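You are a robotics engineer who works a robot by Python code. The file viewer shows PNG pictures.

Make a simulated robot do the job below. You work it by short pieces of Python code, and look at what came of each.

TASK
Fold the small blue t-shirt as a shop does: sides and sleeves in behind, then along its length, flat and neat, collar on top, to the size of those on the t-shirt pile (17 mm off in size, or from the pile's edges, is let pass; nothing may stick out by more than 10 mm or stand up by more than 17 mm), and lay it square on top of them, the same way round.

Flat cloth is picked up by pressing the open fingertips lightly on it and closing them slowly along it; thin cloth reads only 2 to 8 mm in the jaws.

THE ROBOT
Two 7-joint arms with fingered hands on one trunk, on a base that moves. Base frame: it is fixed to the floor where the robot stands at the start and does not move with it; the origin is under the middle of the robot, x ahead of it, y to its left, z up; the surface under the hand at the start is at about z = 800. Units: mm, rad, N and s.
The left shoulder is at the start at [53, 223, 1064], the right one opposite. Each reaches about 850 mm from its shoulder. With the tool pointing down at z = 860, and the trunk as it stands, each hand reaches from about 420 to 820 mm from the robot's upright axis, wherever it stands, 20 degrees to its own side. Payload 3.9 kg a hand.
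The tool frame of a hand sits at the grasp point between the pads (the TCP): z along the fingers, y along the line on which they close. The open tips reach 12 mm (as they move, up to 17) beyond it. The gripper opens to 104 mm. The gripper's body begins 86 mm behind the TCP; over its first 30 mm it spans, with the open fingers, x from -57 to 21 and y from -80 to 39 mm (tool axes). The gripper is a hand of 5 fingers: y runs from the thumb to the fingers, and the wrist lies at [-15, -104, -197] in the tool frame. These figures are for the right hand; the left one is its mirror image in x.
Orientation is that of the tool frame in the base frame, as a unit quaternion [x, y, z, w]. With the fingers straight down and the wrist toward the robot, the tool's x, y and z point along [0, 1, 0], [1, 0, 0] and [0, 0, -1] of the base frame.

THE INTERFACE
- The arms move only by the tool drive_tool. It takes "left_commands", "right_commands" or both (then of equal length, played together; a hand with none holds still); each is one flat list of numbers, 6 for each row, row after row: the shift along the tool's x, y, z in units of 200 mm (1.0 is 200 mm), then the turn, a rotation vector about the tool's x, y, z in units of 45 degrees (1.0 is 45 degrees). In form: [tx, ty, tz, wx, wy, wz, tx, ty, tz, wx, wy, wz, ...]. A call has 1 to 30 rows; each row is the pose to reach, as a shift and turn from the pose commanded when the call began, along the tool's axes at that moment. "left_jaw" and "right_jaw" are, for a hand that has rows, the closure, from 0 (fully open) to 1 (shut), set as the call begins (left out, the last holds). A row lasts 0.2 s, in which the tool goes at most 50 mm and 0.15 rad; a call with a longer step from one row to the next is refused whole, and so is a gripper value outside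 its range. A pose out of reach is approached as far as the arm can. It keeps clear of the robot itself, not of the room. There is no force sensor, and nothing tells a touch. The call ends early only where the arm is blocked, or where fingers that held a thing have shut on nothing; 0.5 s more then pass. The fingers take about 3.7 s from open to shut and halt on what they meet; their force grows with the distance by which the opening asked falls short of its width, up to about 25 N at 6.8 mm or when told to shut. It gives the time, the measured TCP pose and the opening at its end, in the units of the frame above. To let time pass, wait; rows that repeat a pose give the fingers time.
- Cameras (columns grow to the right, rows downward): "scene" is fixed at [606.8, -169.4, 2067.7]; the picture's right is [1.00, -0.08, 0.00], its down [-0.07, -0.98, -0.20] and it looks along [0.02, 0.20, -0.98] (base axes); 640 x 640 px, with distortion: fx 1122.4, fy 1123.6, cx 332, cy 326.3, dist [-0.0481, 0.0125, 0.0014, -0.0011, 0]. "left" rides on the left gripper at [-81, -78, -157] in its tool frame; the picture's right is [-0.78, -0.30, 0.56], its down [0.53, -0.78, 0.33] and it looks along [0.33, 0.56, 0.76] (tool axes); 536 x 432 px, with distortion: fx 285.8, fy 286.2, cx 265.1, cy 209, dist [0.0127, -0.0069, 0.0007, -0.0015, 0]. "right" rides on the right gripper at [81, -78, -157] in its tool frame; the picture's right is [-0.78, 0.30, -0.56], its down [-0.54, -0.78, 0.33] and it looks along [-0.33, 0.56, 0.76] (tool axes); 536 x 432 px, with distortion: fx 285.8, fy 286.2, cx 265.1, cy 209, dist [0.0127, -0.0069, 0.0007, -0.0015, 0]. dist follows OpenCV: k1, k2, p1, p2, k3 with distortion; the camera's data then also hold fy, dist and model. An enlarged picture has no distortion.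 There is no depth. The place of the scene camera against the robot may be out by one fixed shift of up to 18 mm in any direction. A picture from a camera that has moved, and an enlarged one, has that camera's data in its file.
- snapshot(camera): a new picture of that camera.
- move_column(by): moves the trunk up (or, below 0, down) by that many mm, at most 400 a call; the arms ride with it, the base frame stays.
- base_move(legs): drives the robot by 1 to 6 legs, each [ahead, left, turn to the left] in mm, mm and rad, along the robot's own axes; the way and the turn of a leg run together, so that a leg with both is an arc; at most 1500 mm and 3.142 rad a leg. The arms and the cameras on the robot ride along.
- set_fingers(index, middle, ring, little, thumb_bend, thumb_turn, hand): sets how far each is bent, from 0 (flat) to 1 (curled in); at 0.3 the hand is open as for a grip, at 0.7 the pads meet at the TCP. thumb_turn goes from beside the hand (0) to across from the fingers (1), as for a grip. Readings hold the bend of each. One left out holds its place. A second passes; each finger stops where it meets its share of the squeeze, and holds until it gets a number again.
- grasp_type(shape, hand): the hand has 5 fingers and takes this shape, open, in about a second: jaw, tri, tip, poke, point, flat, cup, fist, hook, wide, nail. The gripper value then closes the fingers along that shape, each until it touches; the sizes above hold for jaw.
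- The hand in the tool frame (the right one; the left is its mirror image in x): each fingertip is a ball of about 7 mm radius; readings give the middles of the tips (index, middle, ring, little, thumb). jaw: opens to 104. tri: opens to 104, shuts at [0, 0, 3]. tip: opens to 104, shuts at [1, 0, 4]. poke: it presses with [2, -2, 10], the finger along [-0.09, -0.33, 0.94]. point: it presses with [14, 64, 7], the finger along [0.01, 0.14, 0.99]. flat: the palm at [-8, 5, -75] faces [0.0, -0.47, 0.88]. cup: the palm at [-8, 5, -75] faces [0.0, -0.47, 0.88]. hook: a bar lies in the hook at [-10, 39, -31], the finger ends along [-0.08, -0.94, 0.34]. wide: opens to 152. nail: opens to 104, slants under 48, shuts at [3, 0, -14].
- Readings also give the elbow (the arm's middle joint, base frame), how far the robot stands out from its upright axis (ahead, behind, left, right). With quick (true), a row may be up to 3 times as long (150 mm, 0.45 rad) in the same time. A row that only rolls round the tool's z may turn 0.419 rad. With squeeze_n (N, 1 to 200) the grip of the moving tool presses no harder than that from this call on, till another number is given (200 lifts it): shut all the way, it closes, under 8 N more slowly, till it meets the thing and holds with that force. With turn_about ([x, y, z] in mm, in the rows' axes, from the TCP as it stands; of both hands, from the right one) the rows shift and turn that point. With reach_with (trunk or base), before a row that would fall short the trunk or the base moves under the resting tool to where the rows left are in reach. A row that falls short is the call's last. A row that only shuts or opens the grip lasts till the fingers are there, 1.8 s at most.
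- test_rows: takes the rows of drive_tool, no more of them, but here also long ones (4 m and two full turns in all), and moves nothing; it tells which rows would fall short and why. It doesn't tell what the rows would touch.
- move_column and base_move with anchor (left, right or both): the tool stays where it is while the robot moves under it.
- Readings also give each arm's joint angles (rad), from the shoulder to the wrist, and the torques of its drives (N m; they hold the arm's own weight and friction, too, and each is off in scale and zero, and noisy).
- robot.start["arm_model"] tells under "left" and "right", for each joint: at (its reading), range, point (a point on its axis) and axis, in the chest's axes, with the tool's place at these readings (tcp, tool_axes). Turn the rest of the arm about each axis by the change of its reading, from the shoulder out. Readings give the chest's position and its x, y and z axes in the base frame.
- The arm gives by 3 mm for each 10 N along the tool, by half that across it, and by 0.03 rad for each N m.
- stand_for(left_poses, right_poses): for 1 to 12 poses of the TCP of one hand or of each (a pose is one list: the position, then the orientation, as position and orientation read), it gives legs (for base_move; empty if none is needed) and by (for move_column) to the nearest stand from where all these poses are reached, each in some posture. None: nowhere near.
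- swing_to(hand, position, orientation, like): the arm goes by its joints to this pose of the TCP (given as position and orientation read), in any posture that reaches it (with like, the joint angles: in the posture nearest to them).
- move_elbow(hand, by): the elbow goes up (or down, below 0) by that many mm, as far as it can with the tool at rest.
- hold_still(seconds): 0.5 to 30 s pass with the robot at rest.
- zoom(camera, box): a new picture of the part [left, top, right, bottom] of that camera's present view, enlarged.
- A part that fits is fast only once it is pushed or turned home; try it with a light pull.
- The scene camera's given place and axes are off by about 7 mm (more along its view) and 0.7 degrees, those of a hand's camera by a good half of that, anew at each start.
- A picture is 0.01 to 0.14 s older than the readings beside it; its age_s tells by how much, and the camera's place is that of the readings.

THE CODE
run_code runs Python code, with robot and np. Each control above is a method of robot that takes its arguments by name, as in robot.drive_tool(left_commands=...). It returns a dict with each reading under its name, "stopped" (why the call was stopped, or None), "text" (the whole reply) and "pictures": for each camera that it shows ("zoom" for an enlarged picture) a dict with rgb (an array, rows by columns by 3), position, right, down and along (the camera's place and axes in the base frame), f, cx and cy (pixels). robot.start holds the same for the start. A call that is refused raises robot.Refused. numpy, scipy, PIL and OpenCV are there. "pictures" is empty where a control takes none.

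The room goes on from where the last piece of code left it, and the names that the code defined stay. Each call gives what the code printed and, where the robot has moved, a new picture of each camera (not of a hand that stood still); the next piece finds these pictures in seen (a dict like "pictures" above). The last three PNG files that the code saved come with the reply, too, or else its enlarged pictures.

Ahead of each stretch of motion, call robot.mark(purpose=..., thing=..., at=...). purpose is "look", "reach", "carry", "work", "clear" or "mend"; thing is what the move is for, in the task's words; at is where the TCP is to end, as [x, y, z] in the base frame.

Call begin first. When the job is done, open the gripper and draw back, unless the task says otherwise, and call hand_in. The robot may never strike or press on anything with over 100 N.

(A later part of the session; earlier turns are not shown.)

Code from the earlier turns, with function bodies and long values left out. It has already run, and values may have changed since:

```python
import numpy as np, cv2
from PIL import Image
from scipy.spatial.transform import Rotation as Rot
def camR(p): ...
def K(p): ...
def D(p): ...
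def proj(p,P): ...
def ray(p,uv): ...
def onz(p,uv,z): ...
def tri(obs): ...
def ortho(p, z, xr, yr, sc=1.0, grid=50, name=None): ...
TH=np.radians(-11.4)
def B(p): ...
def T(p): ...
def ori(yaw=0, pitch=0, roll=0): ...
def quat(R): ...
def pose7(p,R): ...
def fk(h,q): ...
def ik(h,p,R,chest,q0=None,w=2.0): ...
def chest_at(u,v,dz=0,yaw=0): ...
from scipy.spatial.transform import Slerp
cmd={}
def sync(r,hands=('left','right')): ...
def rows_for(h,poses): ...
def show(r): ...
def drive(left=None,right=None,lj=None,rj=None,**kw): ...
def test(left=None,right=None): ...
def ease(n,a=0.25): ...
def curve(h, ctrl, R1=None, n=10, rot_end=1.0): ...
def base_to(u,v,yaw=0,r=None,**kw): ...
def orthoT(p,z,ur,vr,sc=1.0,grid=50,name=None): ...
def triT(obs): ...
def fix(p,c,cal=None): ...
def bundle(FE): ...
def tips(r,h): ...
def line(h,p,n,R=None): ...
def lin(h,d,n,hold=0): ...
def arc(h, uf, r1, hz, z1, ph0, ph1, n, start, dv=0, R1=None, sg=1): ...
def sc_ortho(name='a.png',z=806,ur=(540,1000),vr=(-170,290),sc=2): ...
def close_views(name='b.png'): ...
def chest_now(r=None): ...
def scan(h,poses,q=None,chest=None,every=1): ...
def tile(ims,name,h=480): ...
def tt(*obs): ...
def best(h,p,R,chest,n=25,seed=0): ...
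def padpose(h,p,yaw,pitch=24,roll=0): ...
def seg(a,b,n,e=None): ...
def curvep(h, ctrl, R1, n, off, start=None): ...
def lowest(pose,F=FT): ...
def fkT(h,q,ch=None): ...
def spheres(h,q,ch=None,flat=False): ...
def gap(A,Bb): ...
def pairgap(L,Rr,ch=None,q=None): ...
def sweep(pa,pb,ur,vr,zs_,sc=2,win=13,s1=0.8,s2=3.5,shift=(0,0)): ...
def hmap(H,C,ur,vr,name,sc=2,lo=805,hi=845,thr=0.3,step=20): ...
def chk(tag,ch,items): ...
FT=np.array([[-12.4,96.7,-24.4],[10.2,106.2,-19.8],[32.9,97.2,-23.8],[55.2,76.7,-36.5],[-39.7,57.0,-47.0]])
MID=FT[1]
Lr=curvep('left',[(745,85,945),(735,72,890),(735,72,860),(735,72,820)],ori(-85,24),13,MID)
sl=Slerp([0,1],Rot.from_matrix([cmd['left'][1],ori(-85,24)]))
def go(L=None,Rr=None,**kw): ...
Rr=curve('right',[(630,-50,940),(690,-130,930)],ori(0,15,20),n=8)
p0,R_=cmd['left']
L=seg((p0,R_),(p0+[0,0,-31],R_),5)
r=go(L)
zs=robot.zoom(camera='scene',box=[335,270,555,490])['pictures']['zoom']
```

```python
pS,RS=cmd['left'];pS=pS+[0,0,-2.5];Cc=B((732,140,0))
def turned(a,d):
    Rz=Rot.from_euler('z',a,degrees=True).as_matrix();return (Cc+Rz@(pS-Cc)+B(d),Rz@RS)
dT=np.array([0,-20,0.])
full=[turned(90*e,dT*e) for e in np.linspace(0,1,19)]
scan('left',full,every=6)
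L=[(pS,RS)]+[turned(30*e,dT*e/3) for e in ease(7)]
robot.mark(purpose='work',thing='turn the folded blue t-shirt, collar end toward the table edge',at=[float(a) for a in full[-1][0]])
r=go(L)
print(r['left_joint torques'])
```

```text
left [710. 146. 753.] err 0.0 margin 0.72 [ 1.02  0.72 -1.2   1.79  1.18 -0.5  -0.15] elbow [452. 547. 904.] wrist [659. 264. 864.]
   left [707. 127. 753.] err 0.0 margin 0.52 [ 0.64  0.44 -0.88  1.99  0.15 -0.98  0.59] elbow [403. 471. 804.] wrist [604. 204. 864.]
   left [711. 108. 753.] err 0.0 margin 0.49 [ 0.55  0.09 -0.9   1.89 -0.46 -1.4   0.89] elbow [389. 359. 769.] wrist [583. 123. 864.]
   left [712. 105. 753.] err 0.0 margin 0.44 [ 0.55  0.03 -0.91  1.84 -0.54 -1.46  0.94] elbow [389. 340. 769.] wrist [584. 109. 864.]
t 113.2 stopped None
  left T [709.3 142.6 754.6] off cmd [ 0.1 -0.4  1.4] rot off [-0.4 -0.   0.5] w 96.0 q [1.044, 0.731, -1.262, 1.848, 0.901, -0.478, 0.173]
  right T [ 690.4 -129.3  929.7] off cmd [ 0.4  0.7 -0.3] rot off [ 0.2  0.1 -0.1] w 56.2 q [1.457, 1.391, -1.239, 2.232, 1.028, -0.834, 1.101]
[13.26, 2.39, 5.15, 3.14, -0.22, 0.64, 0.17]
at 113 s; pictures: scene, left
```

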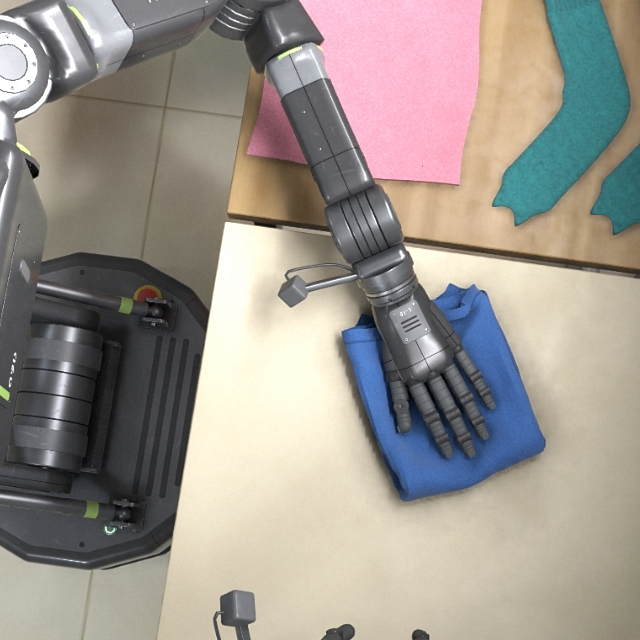

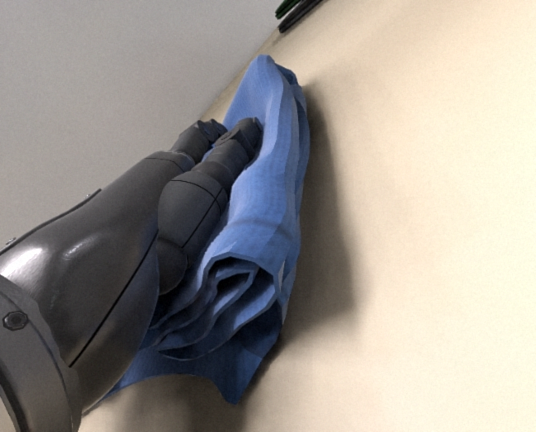

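```python
print(np.round(T(r['left_elbow'])),np.round(T(tips(r,'left'))))
def derot(p,c,a,d):
    # camera as seen from the packet's own (unturned) frame
    q=fix(p,c);Rz=Rot.from_euler('z',-a,degrees=True).as_matrix()
    q['position']=Cc+Rz@(q['position']-B(d)-Cc)
    for k in('right','down','along'): q[k]=Rz@q[k]
    return q
zs2=robot.zoom(camera='scene',box=[320,265,570,515])['pictures']['zoom']
a=orthoT(fix(zs,'scene'),810,(610,860),(10,290),2.4,grid=20);b=orthoT(derot(zs2,'scene',30,dT/3),810,(610,860),(10,290),2.4,grid=20)
Image.fromarray(np.hstack([a,b])).save('a.png')
zl=robot.zoom(camera='left',box=[110,220,330,430])['pictures']['zoom'];Image.fromarray(zl['rgb']).save('b.png')
pl=seen['left'];print(np.round(T(onz(derot(pl,'left',30,dT/3),[(236,403),(190,372),(120,388)],801))))
```

```text
[453. 549. 910.] [[743.  73. 821.]
 [768.  76. 817.]
 [781.  96. 818.]
 [785. 129. 820.]
 [694.  93. 820.]]
[[689. 259. 801.]
 [712. 245. 801.]
 [758. 240. 801.]]
at 116 s; pictures: a.png, b.png
```

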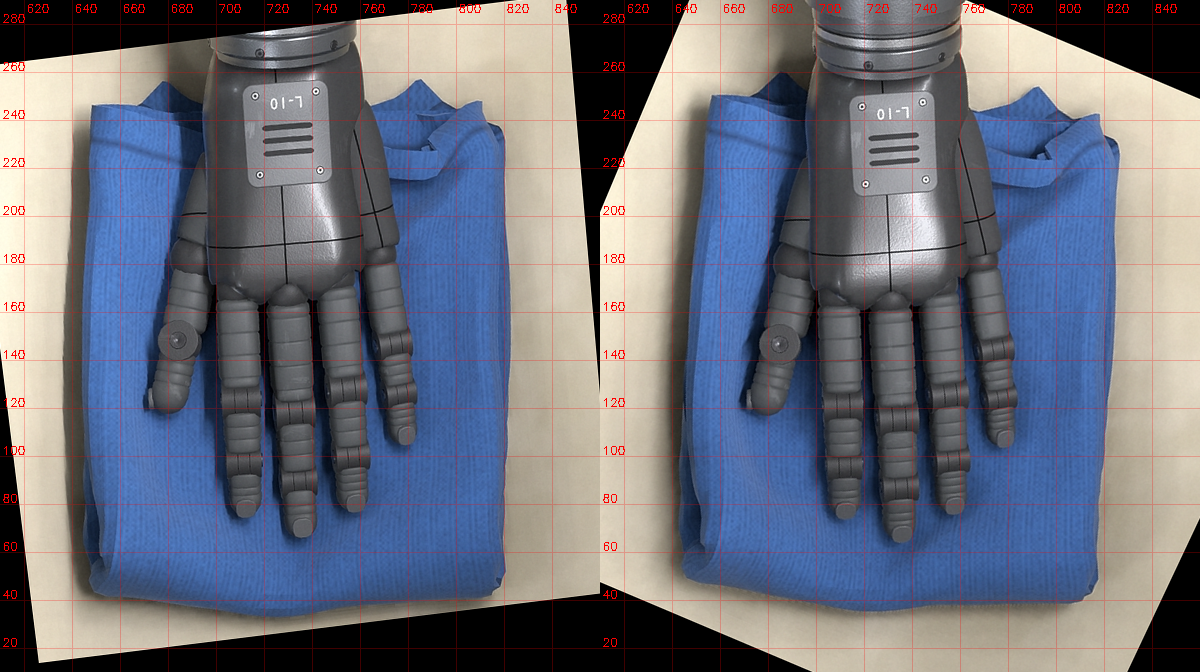

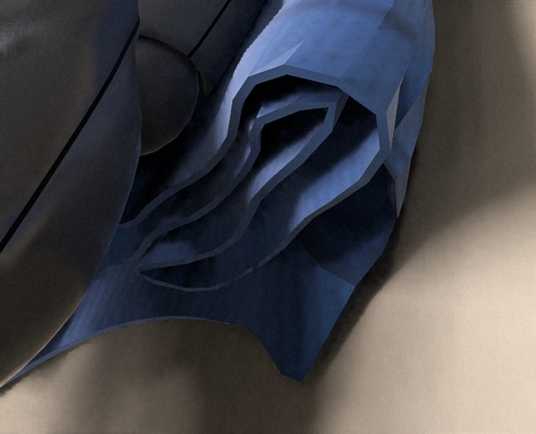

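```python
L=[turned(30+64*e,dT*(1+2*e)/3) for e in ease(13)]
r=go(L)
print(np.round(T(r['left_elbow'])),r['left_joint torques'])
sc_ortho(z=815,ur=(560,880),vr=(-20,270),sc=3);
```

```text
t 117.3 stopped stopped in row 7 (left hand): the arm was blocked; the commanded pose is now the measured one
  left T [708.2 129.8 755.7] off cmd [-5.1 26.1  2.5] rot off [ -0.7 -16.9  38.3] w 96.0 q [0.752, 0.541, -1.009, 1.99, 0.195, -0.904, 0.689]
  right T [ 689.7 -129.7  929.8] off cmd [-0.3  0.3 -0.2] rot off [ 0.2  0.1 -0.1] w 56.2 q [1.456, 1.389, -1.239, 2.234, 1.026, -0.836, 1.103]
t: 117.3
left_position: [719.9, -12.7, 755.7]
left_orientation: [0.9, 0.379, 0.086, 0.195]
left_grip_width: 96.0
left_shape: flat
left_bend: [0.01, 0.0, 0.01, 0.0, 0.32, 0.0]
left_fingertips: [[-12.1, 96.6, -24.0], [11.1, 106.1, -19.9], [33.6, 97.2, -24.2], [55.2, 74.8, -37.2], [-40.1, 56.9, -47.0]]
left_joint angles: [0.752, 0.541, -1.009, 1.99, 0.195, -0.904, 0.689]
left_joint torques: [12.96, 2.46, 3.76, 4.16, -0.39, 0.53, 0.03]
left_elbow: [513.0, 406.0, 834.0]
right_position: [650.4, -263.5, 929.8]
right_orientation: [0.74, 0.637, 0.214, -0.011]
right_grip_width: 56.2
right_shape: jaw
right_bend: [0.48, 0.48, 0.48, 0.48, 0.49, 1.0]
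right_fingertips: [[5.2, 36.0, 3.8], [-10.5, 35.2, 2.9], [-27.2, 36.0, 0.2], [-42.8, 38.2, -12.9], [-0.3, -36.3, 2.9]]
right_joint angles: [1.456, 1.389, -1.239, 2.234, 1.026, -0.836, 1.103]
right_joint torques: [8.15, 2.46, 7.45, 0.52, -0.48, 0.61, 0.15]
right_elbow: [236.0, -476.0, 1052.0]
left joints allow a turn about the tool's z of: [0.873, -1.571]
trunk travel left (down, up): [-189.0, 202.0]
robot x, y, heading: [217.4, 78.9, -0.203]
stands out: [610.0, 420.0, 450.0, 610.0]
chest position: [229.5, 76.2, 1071.3]
chest axes: [[0.9696, -0.1957, -0.147], [0.1981, 0.9802, 0.0019], [0.1437, -0.0309, 0.9891]]
stopped in row 7 (left hand): the arm was blocked; the commanded pose is now the measured one
RESYNC left t: 117.3
left_position: [719.9, -12.7, 755.7]
left_orientation: [0.9, 0.379, 0.086, 0.195]
left_grip_width: 96.0
left_shape: flat
left_bend: [0.01, 0.0, 0.01, 0.0, 0.32, 0.0]
left_fingertips: [[-12.1, 96.6, -24.0], [11.1, 106.1, -19.9], [33.6, 97.2, -24.2], [55.2, 74.8, -37.2], [-40.1, 56.9, -47.0]]
[423. 499. 834.] [12.96, 2.46, 3.76, 4.16, -0.39, 0.53, 0.03]
at 118 s; pictures: scene, left, a.png
```

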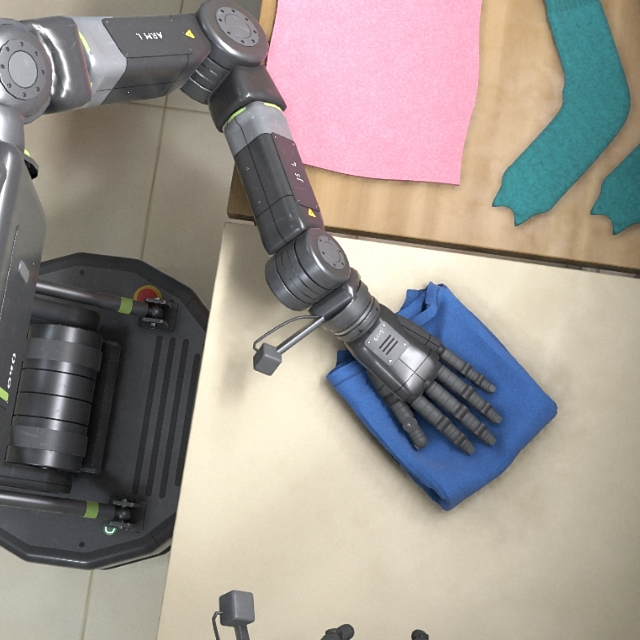

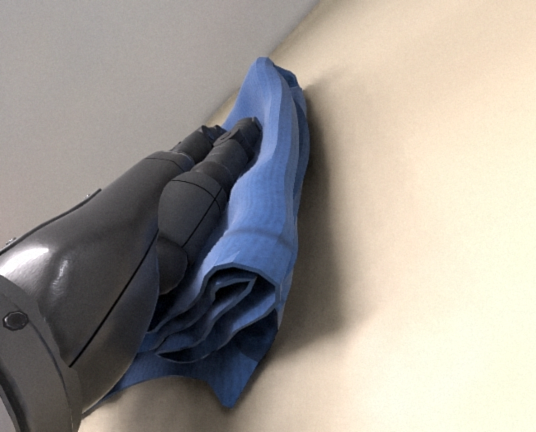

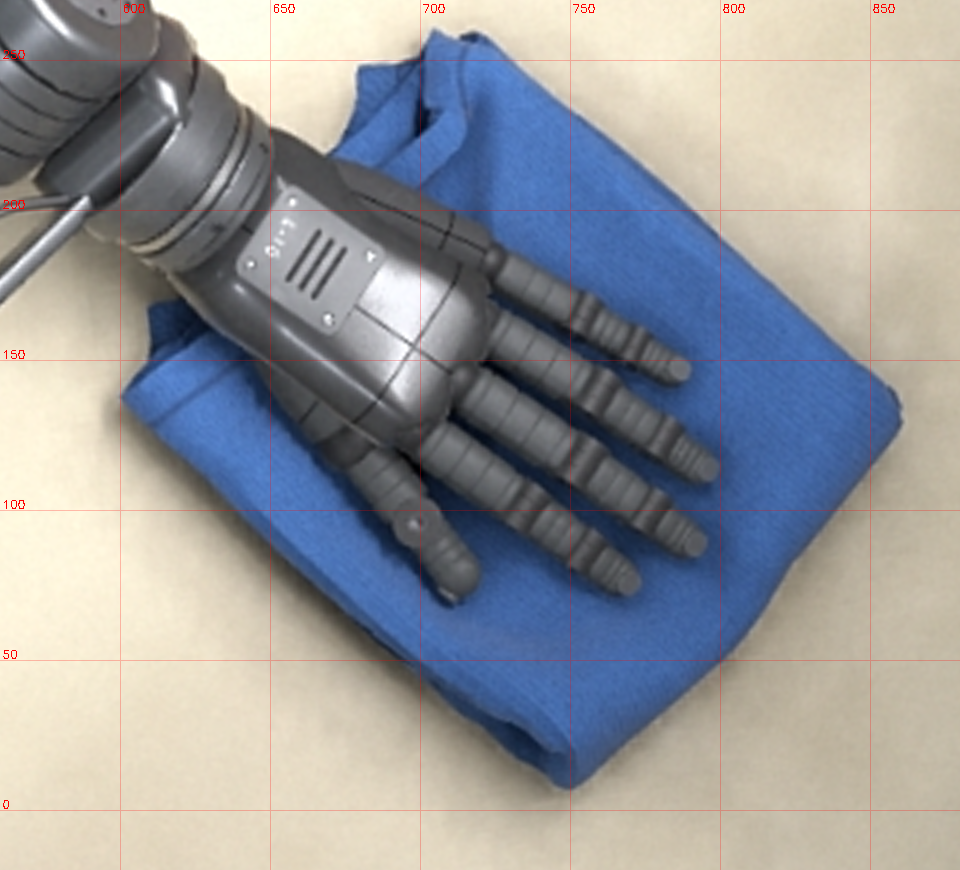

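```python
robot.mark(purpose='mend',thing='left elbow clear of the side table',at=[float(a) for a in cmd['left'][0]])
r=robot.move_elbow(hand='left',by=190);show(r)
print(np.round(T(r['left_elbow'])),r['left_joint torques'],np.round(T(tips(r,'left'))))
a_now=np.degrees(Rot.from_matrix(Rot.from_quat(r['left_orientation']).as_matrix()@RS.T).as_rotvec());print(a_now)
scan('left',[turned(a,dT*a/94) for a in np.linspace(a_now[2],94,10)],every=3);
```

```text
t 120.0 stopped None
  left T [708.7 130.3 755.7] off cmd [0.5 0.4 0. ] rot off [0. 0. 0.] w 0.0 q [1.602, 0.579, -2.033, 1.991, -0.035, -0.834, 1.716]
  right T [ 690.3 -129.4  929.6] off cmd [ 0.3  0.6 -0.4] rot off [ 0.2  0.1 -0.1] w 56.2 q [1.456, 1.391, -1.241, 2.234, 1.026, -0.833, 1.103]
[ 530.  510. 1025.] [16.01, -0.38, 5.36, 1.82, -0.49, -0.2, 0.06] [[767.  77. 819.]
 [789.  91. 818.]
 [792. 116. 818.]
 [783. 147. 819.]
 [714.  79. 822.]]
[-0.46409265 -0.60679425 52.15756891]
   left [708. 123. 753.] err 0.0 margin 0.52 [ 1.56  0.5  -2.    1.99  0.03 -1.06  1.76] elbow [ 541.  484. 1013.] wrist [597. 188. 864.]
   left [709. 114. 753.] err 0.0 margin 0.56 [ 1.5   0.36 -1.94  1.95  0.11 -1.37  1.83] elbow [553. 443. 994.] wrist [586. 151. 864.]
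   left [712. 106. 753.] err 0.0 margin 0.37 [ 1.45  0.22 -1.87  1.85  0.18 -1.63  1.9 ] elbow [560. 398. 975.] wrist [584. 112. 864.]
   left [713. 104. 753.] err 0.0 margin 0.30 [ 1.43  0.18 -1.85  1.8   0.21 -1.71  1.93] elbow [560. 383. 969.] wrist [585.  99. 864.]
at 120 s; pictures: scene, left
```

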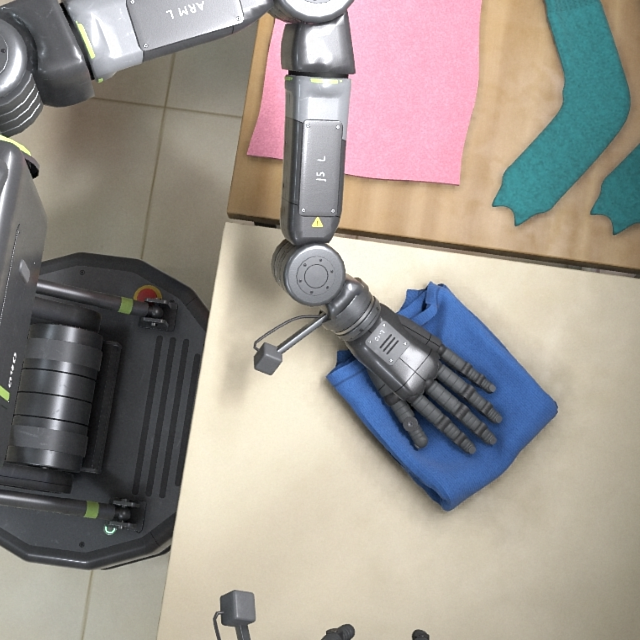

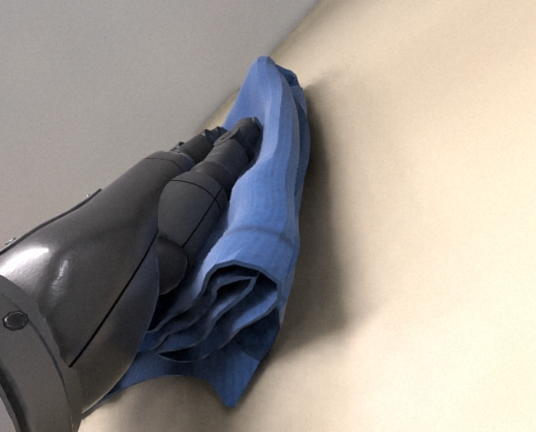

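```python
sync(r,('left',))
L=[turned(52+43*e,dT*(52+43*e)/95) for e in ease(10)]
robot.mark(purpose='work',thing='turn the folded blue t-shirt, collar end toward the table edge',at=[float(a) for a in L[-1][0]])
r=go(L)
print(np.round(T(r['left_elbow'])),r['left_joint torques'])
sc_ortho(z=812,ur=(560,880),vr=(-20,270),sc=3);
```

```text
t 123.1 stopped None
  left T [713.5 103.1 754.3] off cmd [-0.1 -0.4  1.1] rot off [-0.5  0.1  0.1] w 96.0 q [1.426, 0.168, -1.843, 1.801, 0.202, -1.731, 1.93]
  right T [ 690.3 -129.4  929.7] off cmd [ 0.3  0.6 -0.3] rot off [ 0.2  0.1 -0.1] w 56.2 q [1.454, 1.389, -1.241, 2.234, 1.023, -0.834, 1.105]
[560. 380. 968.] [14.57, -1.92, 3.92, 1.64, -0.09, -0.25, 0.15]
at 124 s; pictures: scene, left, a.png
```

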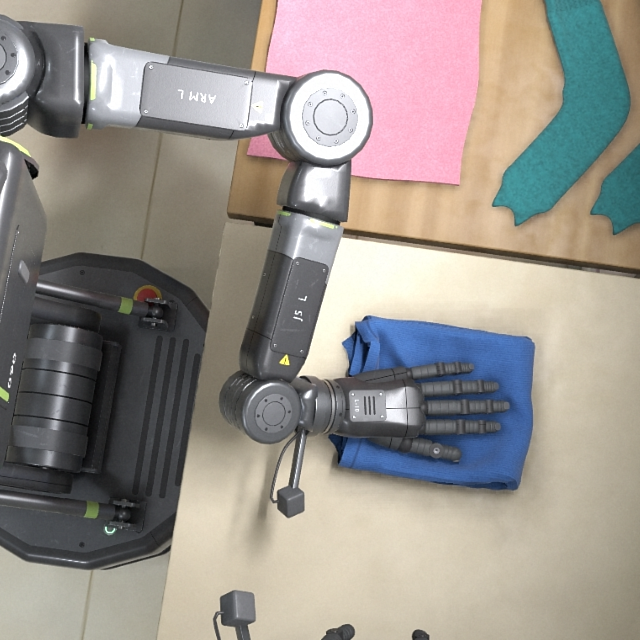

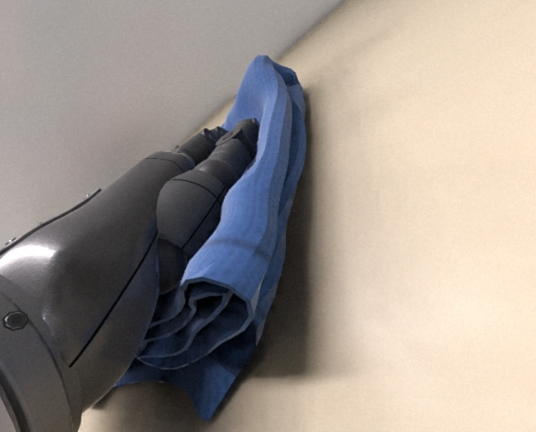

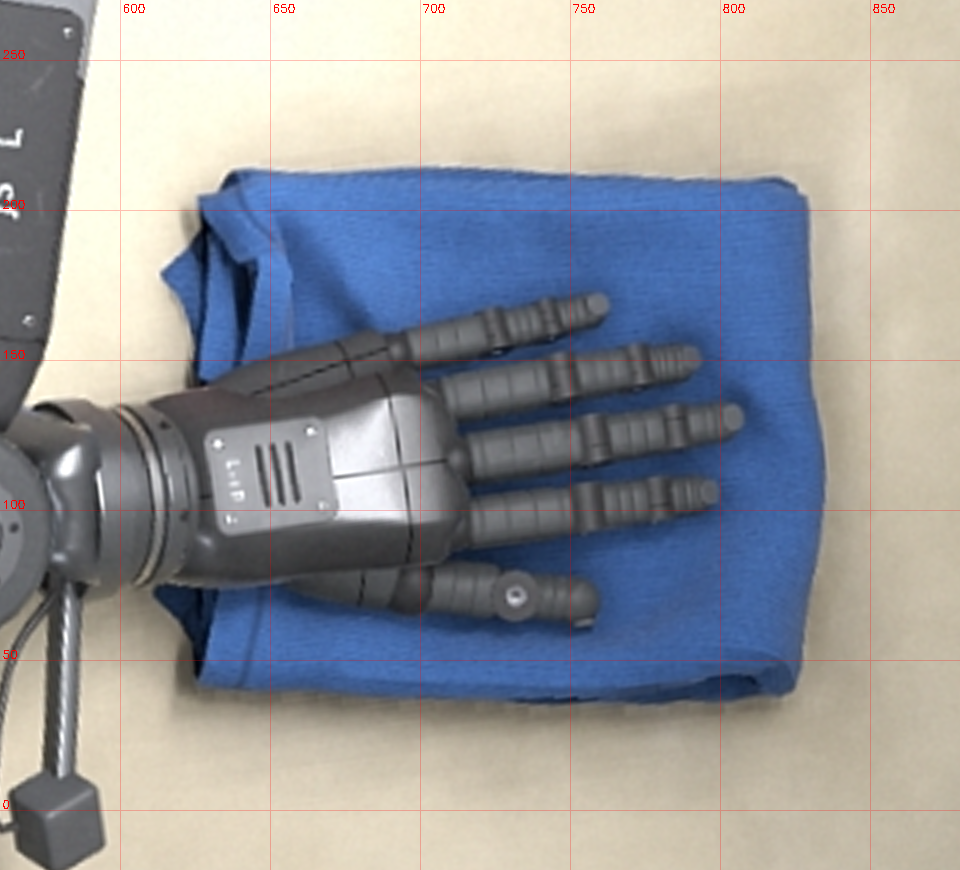

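```python
robot.mark(purpose='carry',thing='slide the folded blue t-shirt to the table edge',at=[float(a) for a in cmd['left'][0]+B((-215,0,0))])
x,y,hd=r['robot x, y, heading'];b0=T([x,y,0]);print(b0)
zc_=cmd['left'][0][2]
r=base_to(b0[0]-215,b0[1],yaw=np.degrees(hd-TH))
sc_ortho(z=808,ur=(340,660),vr=(-20,270),sc=3);
```

```text
[197.59405059 120.43189433   0.        ]
t 132.7 stopped None
  left T [495.6 102.8 753.6] off cmd [0. 0. 0.] rot off [0. 0. 0.] w 0.0 q [1.424, 0.168, -1.841, 1.801, 0.204, -1.73, 1.93]
  right T [ 472.6 -129.8  929.8] off cmd [0. 0. 0.] rot off [0. 0. 0.] w 56.2 q [1.456, 1.389, -1.241, 2.234, 1.023, -0.834, 1.105]
base T [-23.6 122.6   0. ] -0.23104324115571218 [610.0, 420.0, 320.0, 610.0]
at 133 s; pictures: scene, right, left, a.png
```

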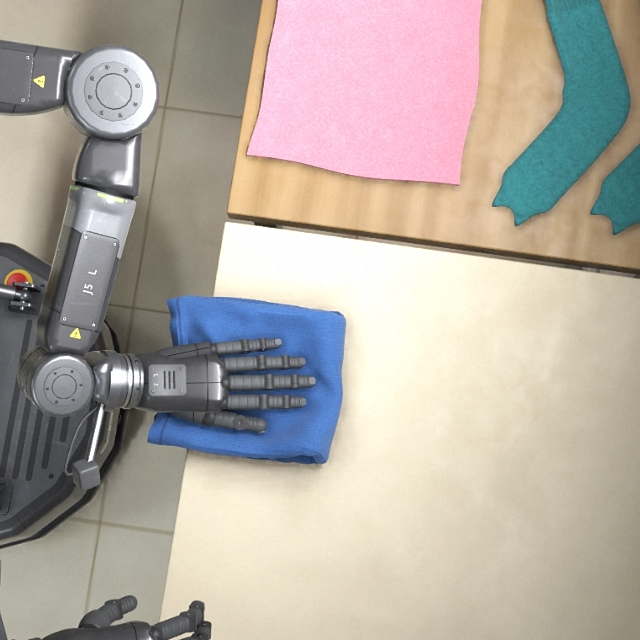

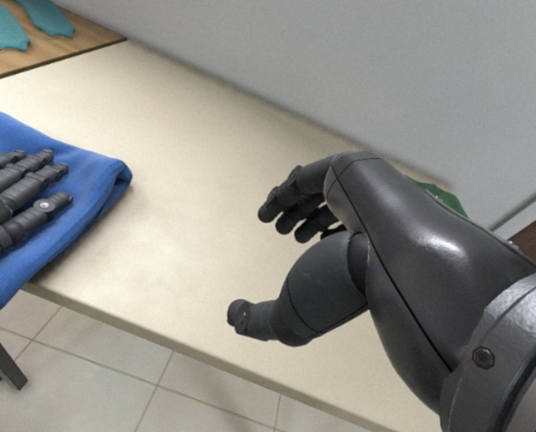

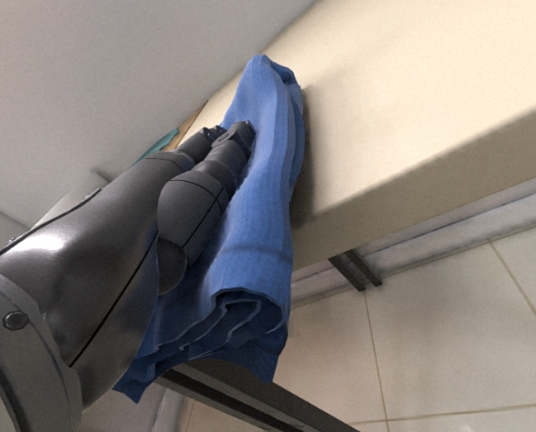

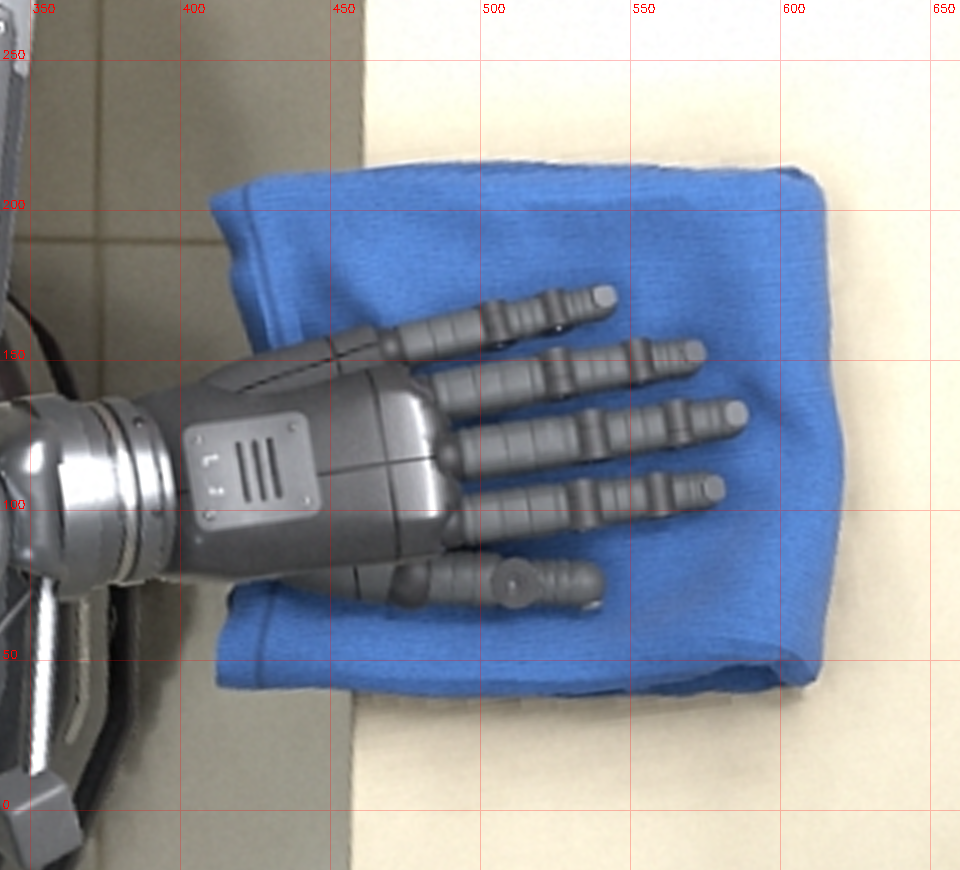

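```python
L=curve('left',[(495,103,815),(450,125,870),(380,205,860),(365,225,815)],ori(0,68,-30),n=17)
# keep the hand level until it is off the cloth
Ra=cmd['left'][1];sl=Slerp([0,1],Rot.from_matrix([Ra,ori(0,68,-30)]))
L=[(p,sl(float(np.clip((e-0.15)/0.85,0,1))).as_matrix()) for (p,_),e in zip(L,ease(17))]
Rr=curve('right',[(400,-100,915),(365,0,870),(365,25,805)],ori(0,68,30),n=17)
pairgap(L,Rr);scan('left',L,every=4);scan('right',Rr,every=4)
a=np.array(r['left_joint angles']);ch=chest_now()
for i,(p,R) in enumerate(L):
    a,_,_,_=ik('left',p,R,ch,a);S,rad=spheres('left',a,ch)
    over=S[:,0]+rad>455;print(i,int((S[over,2]-rad[over]).min()) if over.any() else None,int(lowest((p,R),FT)[:,2].min()),end=' | ')
test(L,Rr)
```

```text
gap [114 105  94  89  94 107 108 106 108 112 118 127 138 149 158 164 167] err 25.5 margins 0.03 0.03 [ 1.39  0.73 -2.54  2.2  -1.35 -1.75  2.38] [ 1.31  0.74 -2.45  2.17 -1.37 -1.7   2.35]
   left [487. 108. 795.] err 0.0 margin 0.22 [ 1.48  0.2  -1.8   1.91  0.23 -1.79  1.91] elbow [345. 391. 988.] wrist [355. 104. 902.]
   left [447. 140. 841.] err 0.0 margin 0.20 [ 1.53  0.39 -1.98  2.26 -0.15 -1.81  2.02] elbow [ 334.  452. 1003.] wrist [294. 171. 908.]
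   left [398. 187. 846.] err 0.0 margin 0.12 [ 1.52  0.59 -2.34  2.39 -0.79 -1.78  2.17] elbow [302. 515. 999.] wrist [242. 253. 868.]
   left [366. 223. 819.] err 0.0 margin 0.03 [ 1.41  0.72 -2.54  2.23 -1.32 -1.75  2.36] elbow [267. 551. 975.] wrist [222. 311. 803.]
   left [365. 225. 815.] err 0.0 margin 0.03 [ 1.39  0.73 -2.54  2.2  -1.35 -1.75  2.38] elbow [264. 553. 972.] wrist [222. 315. 796.]
   right [ 437. -108.  919.] err 0.0 margin 0.09 [ 1.32  1.49 -1.29  2.43  0.57 -0.69  1.43] elbow [  75. -428. 1054.] wrist [ 317. -180. 1015.]
   right [397. -60. 892.] err 25.5 margin 0.03 [ 2.06  1.34 -2.54  2.48 -0.66 -0.81  2.34] elbow [ 117. -419. 1080.] wrist [ 279. -151.  936.]
   right [373.  -9. 853.] err 0.0 margin 0.05 [ 1.6   0.98 -2.51  2.46 -1.11 -1.46  2.35] elbow [ 221. -368. 1027.] wrist [227. -94. 870.]
   right [365.  23. 809.] err 0.0 margin 0.11 [ 1.33  0.75 -2.46  2.2  -1.35 -1.69  2.35] elbow [ 255. -317.  959.] wrist [222. -66. 793.]
   right [365.  25. 805.] err 0.0 margin 0.11 [ 1.31  0.74 -2.45  2.17 -1.37 -1.7   2.35] elbow [ 256. -313.  954.] wrist [222. -65. 786.]
0 732 813 | 1 740 822 | 2 753 835 | 3 768 852 | 4 781 870 | 5 793 883 | 6 831 895 | 7 839 903 | 8 845 909 | 9 848 912 | 10 None 913 | 11 None 911 | 12 None 906 | 13 None 899 | 14 None 891 | 15 None 885 | 16 None 881 | right hand would fall short: row 6, 7, 8, 9, 10, 11, 12, 13, 14, 15 (row 6: joint 4 at its end (1 is at the shoulder); short by 10.0 mm and 0.035 rad; another posture of the arm reaches the last pose; with reach_with the robot looks for a place from which the rows are in reach)
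left fingertips at the last pose, as now bent (base frame): [[413.0, 148.0, 915.0], [434.0, 162.0, 920.0], [442.0, 182.0, 908.0], [440.0, 208.0, 887.0], [369.0, 147.0, 891.0]]
right fingertips at the last pose, as now bent (base frame): [[378.0, -44.0, 838.0], [382.0, -60.0, 835.0], [384.0, -76.0, 833.0], [378.0, -94.0, 836.0], [352.0, -44.0, 771.0]]
at 133 s; pictures: scene
```

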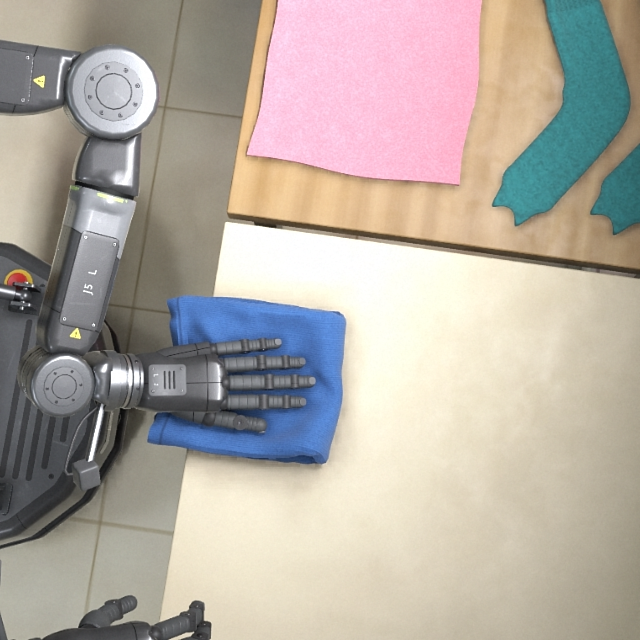

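```python
L=curve('left',[(495,103,815),(455,130,865),(390,215,860),(378,222,812)],ori(0,65,-30),n=17)
sl=Slerp([0,1],Rot.from_matrix([Ra,ori(0,65,-30)]))
L=[(p,sl(float(np.clip((e-0.15)/0.85,0,1))).as_matrix()) for (p,_),e in zip(L,ease(17))]
Rr=curve('right',[(470,-70,900),(400,0,870),(378,15,860),(378,25,805)],ori(0,65,30),n=17)
pairgap(L,Rr);scan('right',Rr,every=4)
robot.mark(purpose='reach',thing='collar end of the folded blue t-shirt',at=[float(a) for a in L[-1][0]])
r=go(L,Rr,rj=0.35)
r=robot.grasp_type(shape='jaw',hand='left');show(r)
print(np.round(T(r['left_elbow'])),np.round(T(r['right_elbow'])))
sc_ortho(z=808,ur=(340,660),vr=(-20,270),sc=3);
```

```text
gap [114 104  92  84  86  87  81  80  84  92 103 115 129 144 155 161 164] err 3.4 margins 0.05 0.03 [ 1.42  0.73 -2.52  2.2  -1.27 -1.7   2.41] [ 1.2   0.85 -2.24  2.18 -1.37 -1.5   2.35]
   right [463. -93. 912.] err 0.0 margin 0.16 [ 1.31  1.37 -1.26  2.35  0.56 -0.74  1.41] elbow [ 110. -420. 1039.] wrist [ 344. -165. 1009.]
   right [432. -41. 886.] err 0.8 margin 0.03 [ 1.05  1.29 -1.36  2.48 -0.28 -0.83  1.87] elbow [ 120. -412. 1002.] wrist [ 295. -120.  947.]
   right [393.   4. 855.] err 0.0 margin 0.07 [ 1.43  1.04 -2.21  2.44 -1.   -1.29  2.27] elbow [ 200. -377. 1004.] wrist [248. -81. 877.]
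   right [378.  24. 809.] err 0.0 margin 0.30 [ 1.22  0.86 -2.24  2.21 -1.34 -1.48  2.34] elbow [ 222. -342.  948.] wrist [234. -65. 800.]
   right [378.  25. 805.] err 0.0 margin 0.32 [ 1.2   0.85 -2.24  2.18 -1.37 -1.5   2.35] elbow [ 223. -339.  943.] wrist [234. -65. 793.]
t 137.4 stopped None
  left T [378.2 221.7 812.1] off cmd [ 0.2 -0.3  0.1] rot off [ 0.2  0.  -0.1] w 0.0 q [1.161, 0.908, -2.169, 2.211, -1.384, -1.431, 2.342]
  right T [377.9  25.  805.3] off cmd [-0.1 -0.   0.3] rot off [-0.  -0.1  0. ] w 67.7 q [0.559, 0.976, -1.477, 2.189, -1.543, -1.066, 2.293]
t 138.3 stopped None
  left T [378.3 221.8 812.3] off cmd [ 0.3 -0.2  0.3] rot off [ 0.2  0.  -0.1] w 97.7 q [1.161, 0.908, -2.169, 2.211, -1.384, -1.431, 2.34]
  right T [378.   24.9 805.2] off cmd [ 0.  -0.1  0.2] rot off [ 0.  -0.1 -0. ] w 67.7 q [0.559, 0.976, -1.477, 2.189, -1.543, -1.066, 2.293]
[207. 593. 944.] [ 114. -362.  884.]
at 139 s; pictures: scene, right, left, a.png
```

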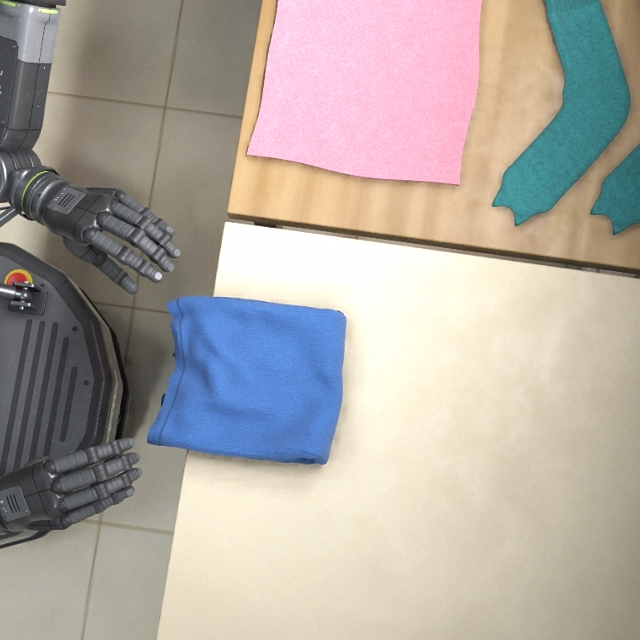

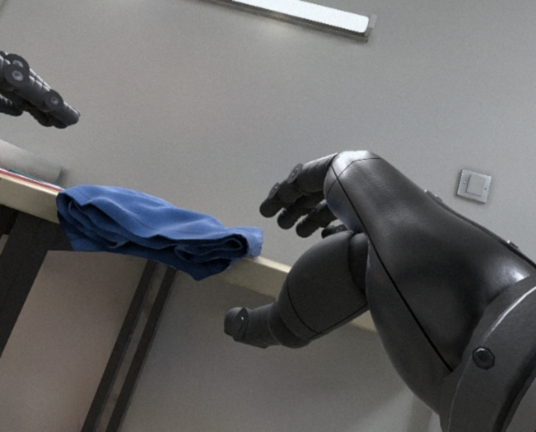

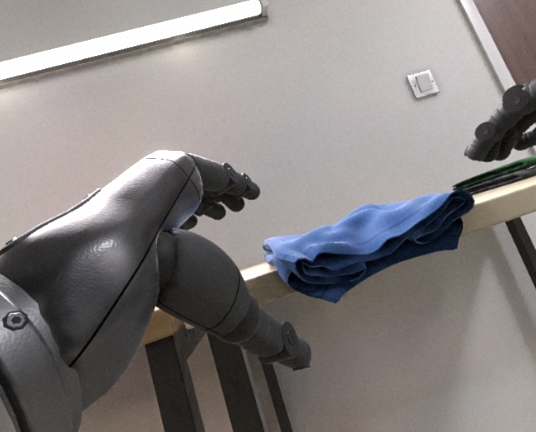

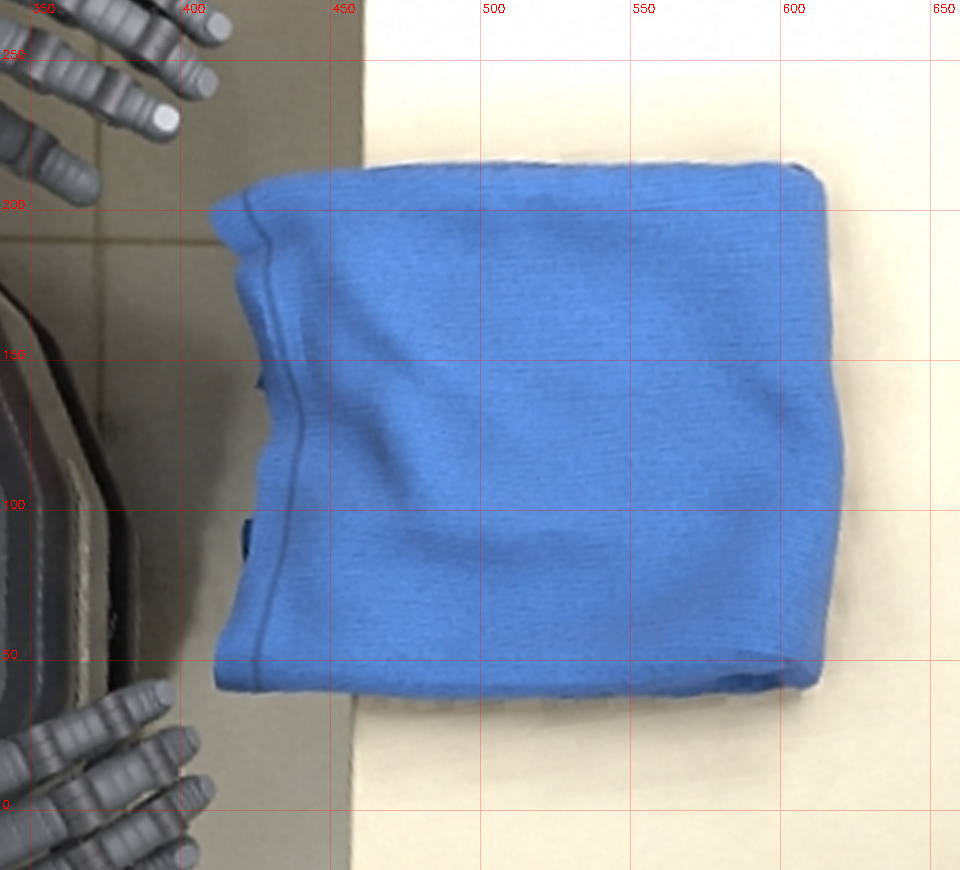

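```python
P9={c:robot.snapshot(camera=c)['pictures'][c] for c in('left','right','scene')}
zl=robot.zoom(camera='left',box=[250,170,490,320])['pictures']['zoom']
zr=robot.zoom(camera='right',box=[40,160,280,300])['pictures']['zoom']
for nm,z_ in(('a.png',zl),('b.png',zr)): Image.fromarray(cv2.resize(z_['rgb'],None,fx=2,fy=2,interpolation=cv2.INTER_CUBIC)).save(nm)
print(np.round(T(P9['left']['position'])),np.round(T(P9['right']['position'])))
```

```text
[185. 230. 817.] [185.  17. 809.]
at 139 s; pictures: a.png, b.png
```

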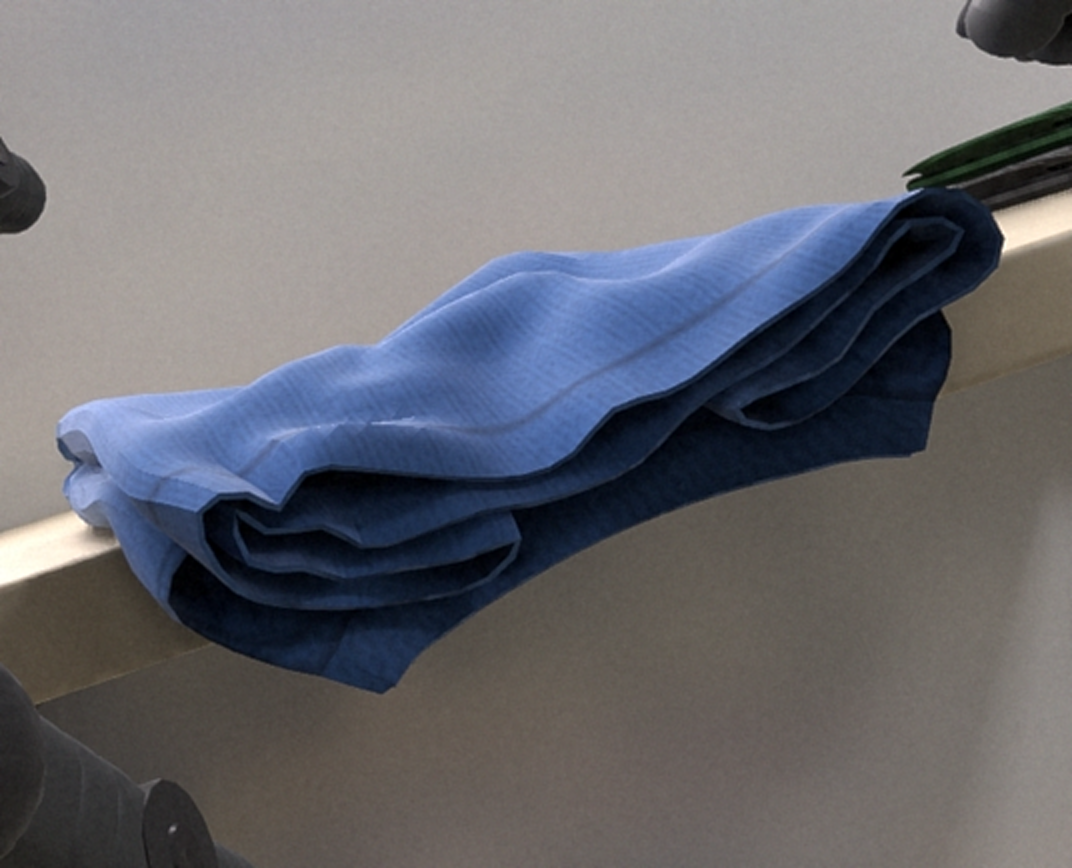

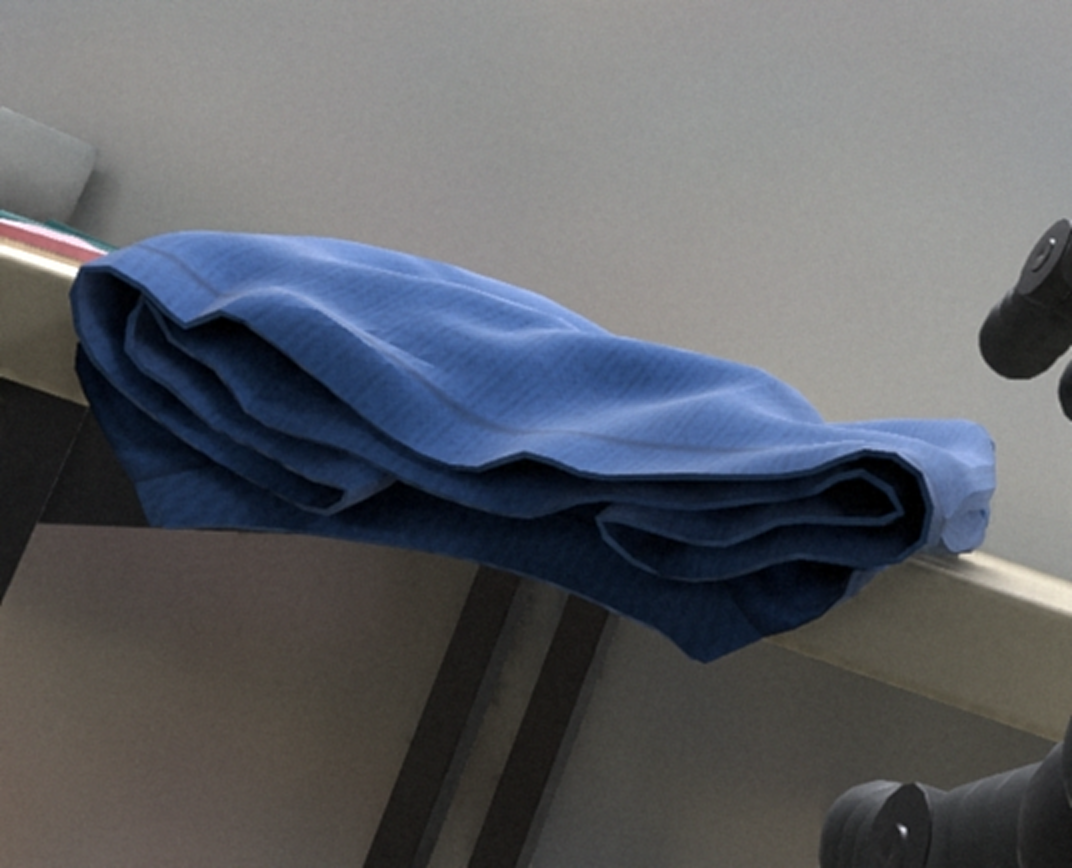

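```python
def t2(a,b): 
    X,e=tt(('left',zl,(a[0]/2,a[1]/2)),('right',zr,(b[0]/2,b[1]/2)));return X,np.round(np.array(e,float),1).tolist()
for nm,a,b in (('collar tip L',(386,692),(150,526)),('collar tip R',(924,451),(703,661)),('rib base L',(325,675),(137,481)),('rib base R',(934,402),(765,637)),('shoulder L',(168,610),(78,348)),('shoulder R',(943,312),(848,596)),('hem kink L',(277,504),(186,324)),('hem top L',(203,511),(82,267)),('hem mid',(612,410),(526,453)),('flap L',(518,543),(343,495)),('flap R',(745,417),(602,520)),('hem R',(1002,240),(932,510))):
    print(nm,*t2(a,b))
def on_u(p,uv,u):
    d=T(ray(p,uv));o=T(p['position']);return o+d*((u-o[0])/d[:,0])[:,None]
print('edge top/bottom at u=458',np.round(on_u(fix(zl,'left'),np.array([(5,587),(110,548),(40,705),(200,648),(1010,265),(1060,248),(1060,352)])/2,458)))
print(np.round(on_u(fix(zr,'right'),np.array([(5,258),(5,380),(930,568),(1060,612),(1040,735),(790,647)])/2,458)))
```

```text
collar tip L [421.2 177.9 762.4] [[0.6, 1.7], [0.9, -1.5]]
collar tip R [415.9  69.3 772.4] [[0.1, 0.2], [0.1, -0.2]]
rib base L [425.1 186.6 768.2] [[0.2, 0.6], [0.3, -0.5]]
rib base R [419.6  60.9 779.4] [[0.2, 0.4], [0.2, -0.4]]
shoulder L [426.7 210.  788. ] [[0.1, 0.3], [0.1, -0.2]]
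shoulder R [422.8  49.4 792.5] [[2.2, 4.5], [1.8, -4.9]]
hem kink L [419.  185.9 799.8] [[0.5, 1.6], [0.7, -1.4]]
hem top L [407.6 200.7 803.7] [[0.2, 0.8], [0.4, -0.7]]
hem mid [425.8 117.3 796.5] [[0.1, 0.4], [0.2, -0.4]]
flap L [421.3 145.4 779.2] [[0.7, 1.8], [0.9, -1.6]]
flap R [419.5  96.8 788.9] [[-0.8, -1.8], [-0.8, 1.8]]
hem R [414.1  39.1 807.2] [[-2.9, -7.6], [-3.2, 7.9]]
edge top/bottom at u=458 [[458. 238. 799.]
 [458. 215. 800.]
 [458. 238. 775.]
 [458. 203. 775.]
 [458.   3. 796.]
 [458. -10. 796.]
 [458.   1. 775.]]
[[458. 260. 799.]
 [458. 247. 774.]
 [458.  40. 799.]
 [458.  11. 799.]
 [458.   7. 774.]
 [458.  62. 774.]]
at 139 s; pictures: none, as the robot has not moved
```

```python
L=curve('left',[(382,205,797),(405,193,796),(444,192,798)],ori(0,78,-30),n=9,rot_end=0.6)
Rr=curve('right',[(382,45,799),(405,59,799),(444,60,801)],ori(0,78,30),n=9,rot_end=0.6)
pairgap(L,Rr)
robot.mark(purpose='reach',thing='collar end of the folded blue t-shirt',at=[float(a) for a in L[-1][0]])
r=go(L,Rr,lj=0.17,rj=0.17)
print(np.round(T(tips(r,'left'))),np.round(T(tips(r,'right'))))
a=robot.zoom(camera='left',box=[170,140,420,390])['pictures']['zoom'];b=robot.zoom(camera='right',box=[116,140,366,390])['pictures']['zoom'];tile([a,b],'b.png',520)
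```

```text
gap [157 142 128 117 109 104 100  99  99] err 0.0 margins 0.33 0.35 [ 1.14  0.7  -2.09  1.85 -1.47 -1.49  2.44] [ 0.67  0.75 -1.46  1.86 -1.73 -1.09  2.43]
t 142.1 stopped None
  left T [443.6 191.7 798.2] off cmd [-0.4 -0.3  0.2] rot off [-0.  -0.1 -0. ] w 86.4 q [1.136, 0.702, -2.084, 1.857, -1.477, -1.487, 2.44]
  right T [444.5  59.9 801.4] off cmd [ 0.5 -0.1  0.4] rot off [-0.1 -0.2  0.1] w 86.5 q [0.651, 0.754, -1.44, 1.864, -1.733, -1.086, 2.424]
[[454. 184. 847.]
 [463. 199. 846.]
 [468. 216. 845.]
 [462. 237. 847.]
 [436. 191. 747.]] [[456.  67. 850.]
 [464.  53. 848.]
 [469.  37. 848.]
 [463.  17. 845.]
 [437.  61. 751.]]
at 142 s; pictures: scene, right, left, b.png
```

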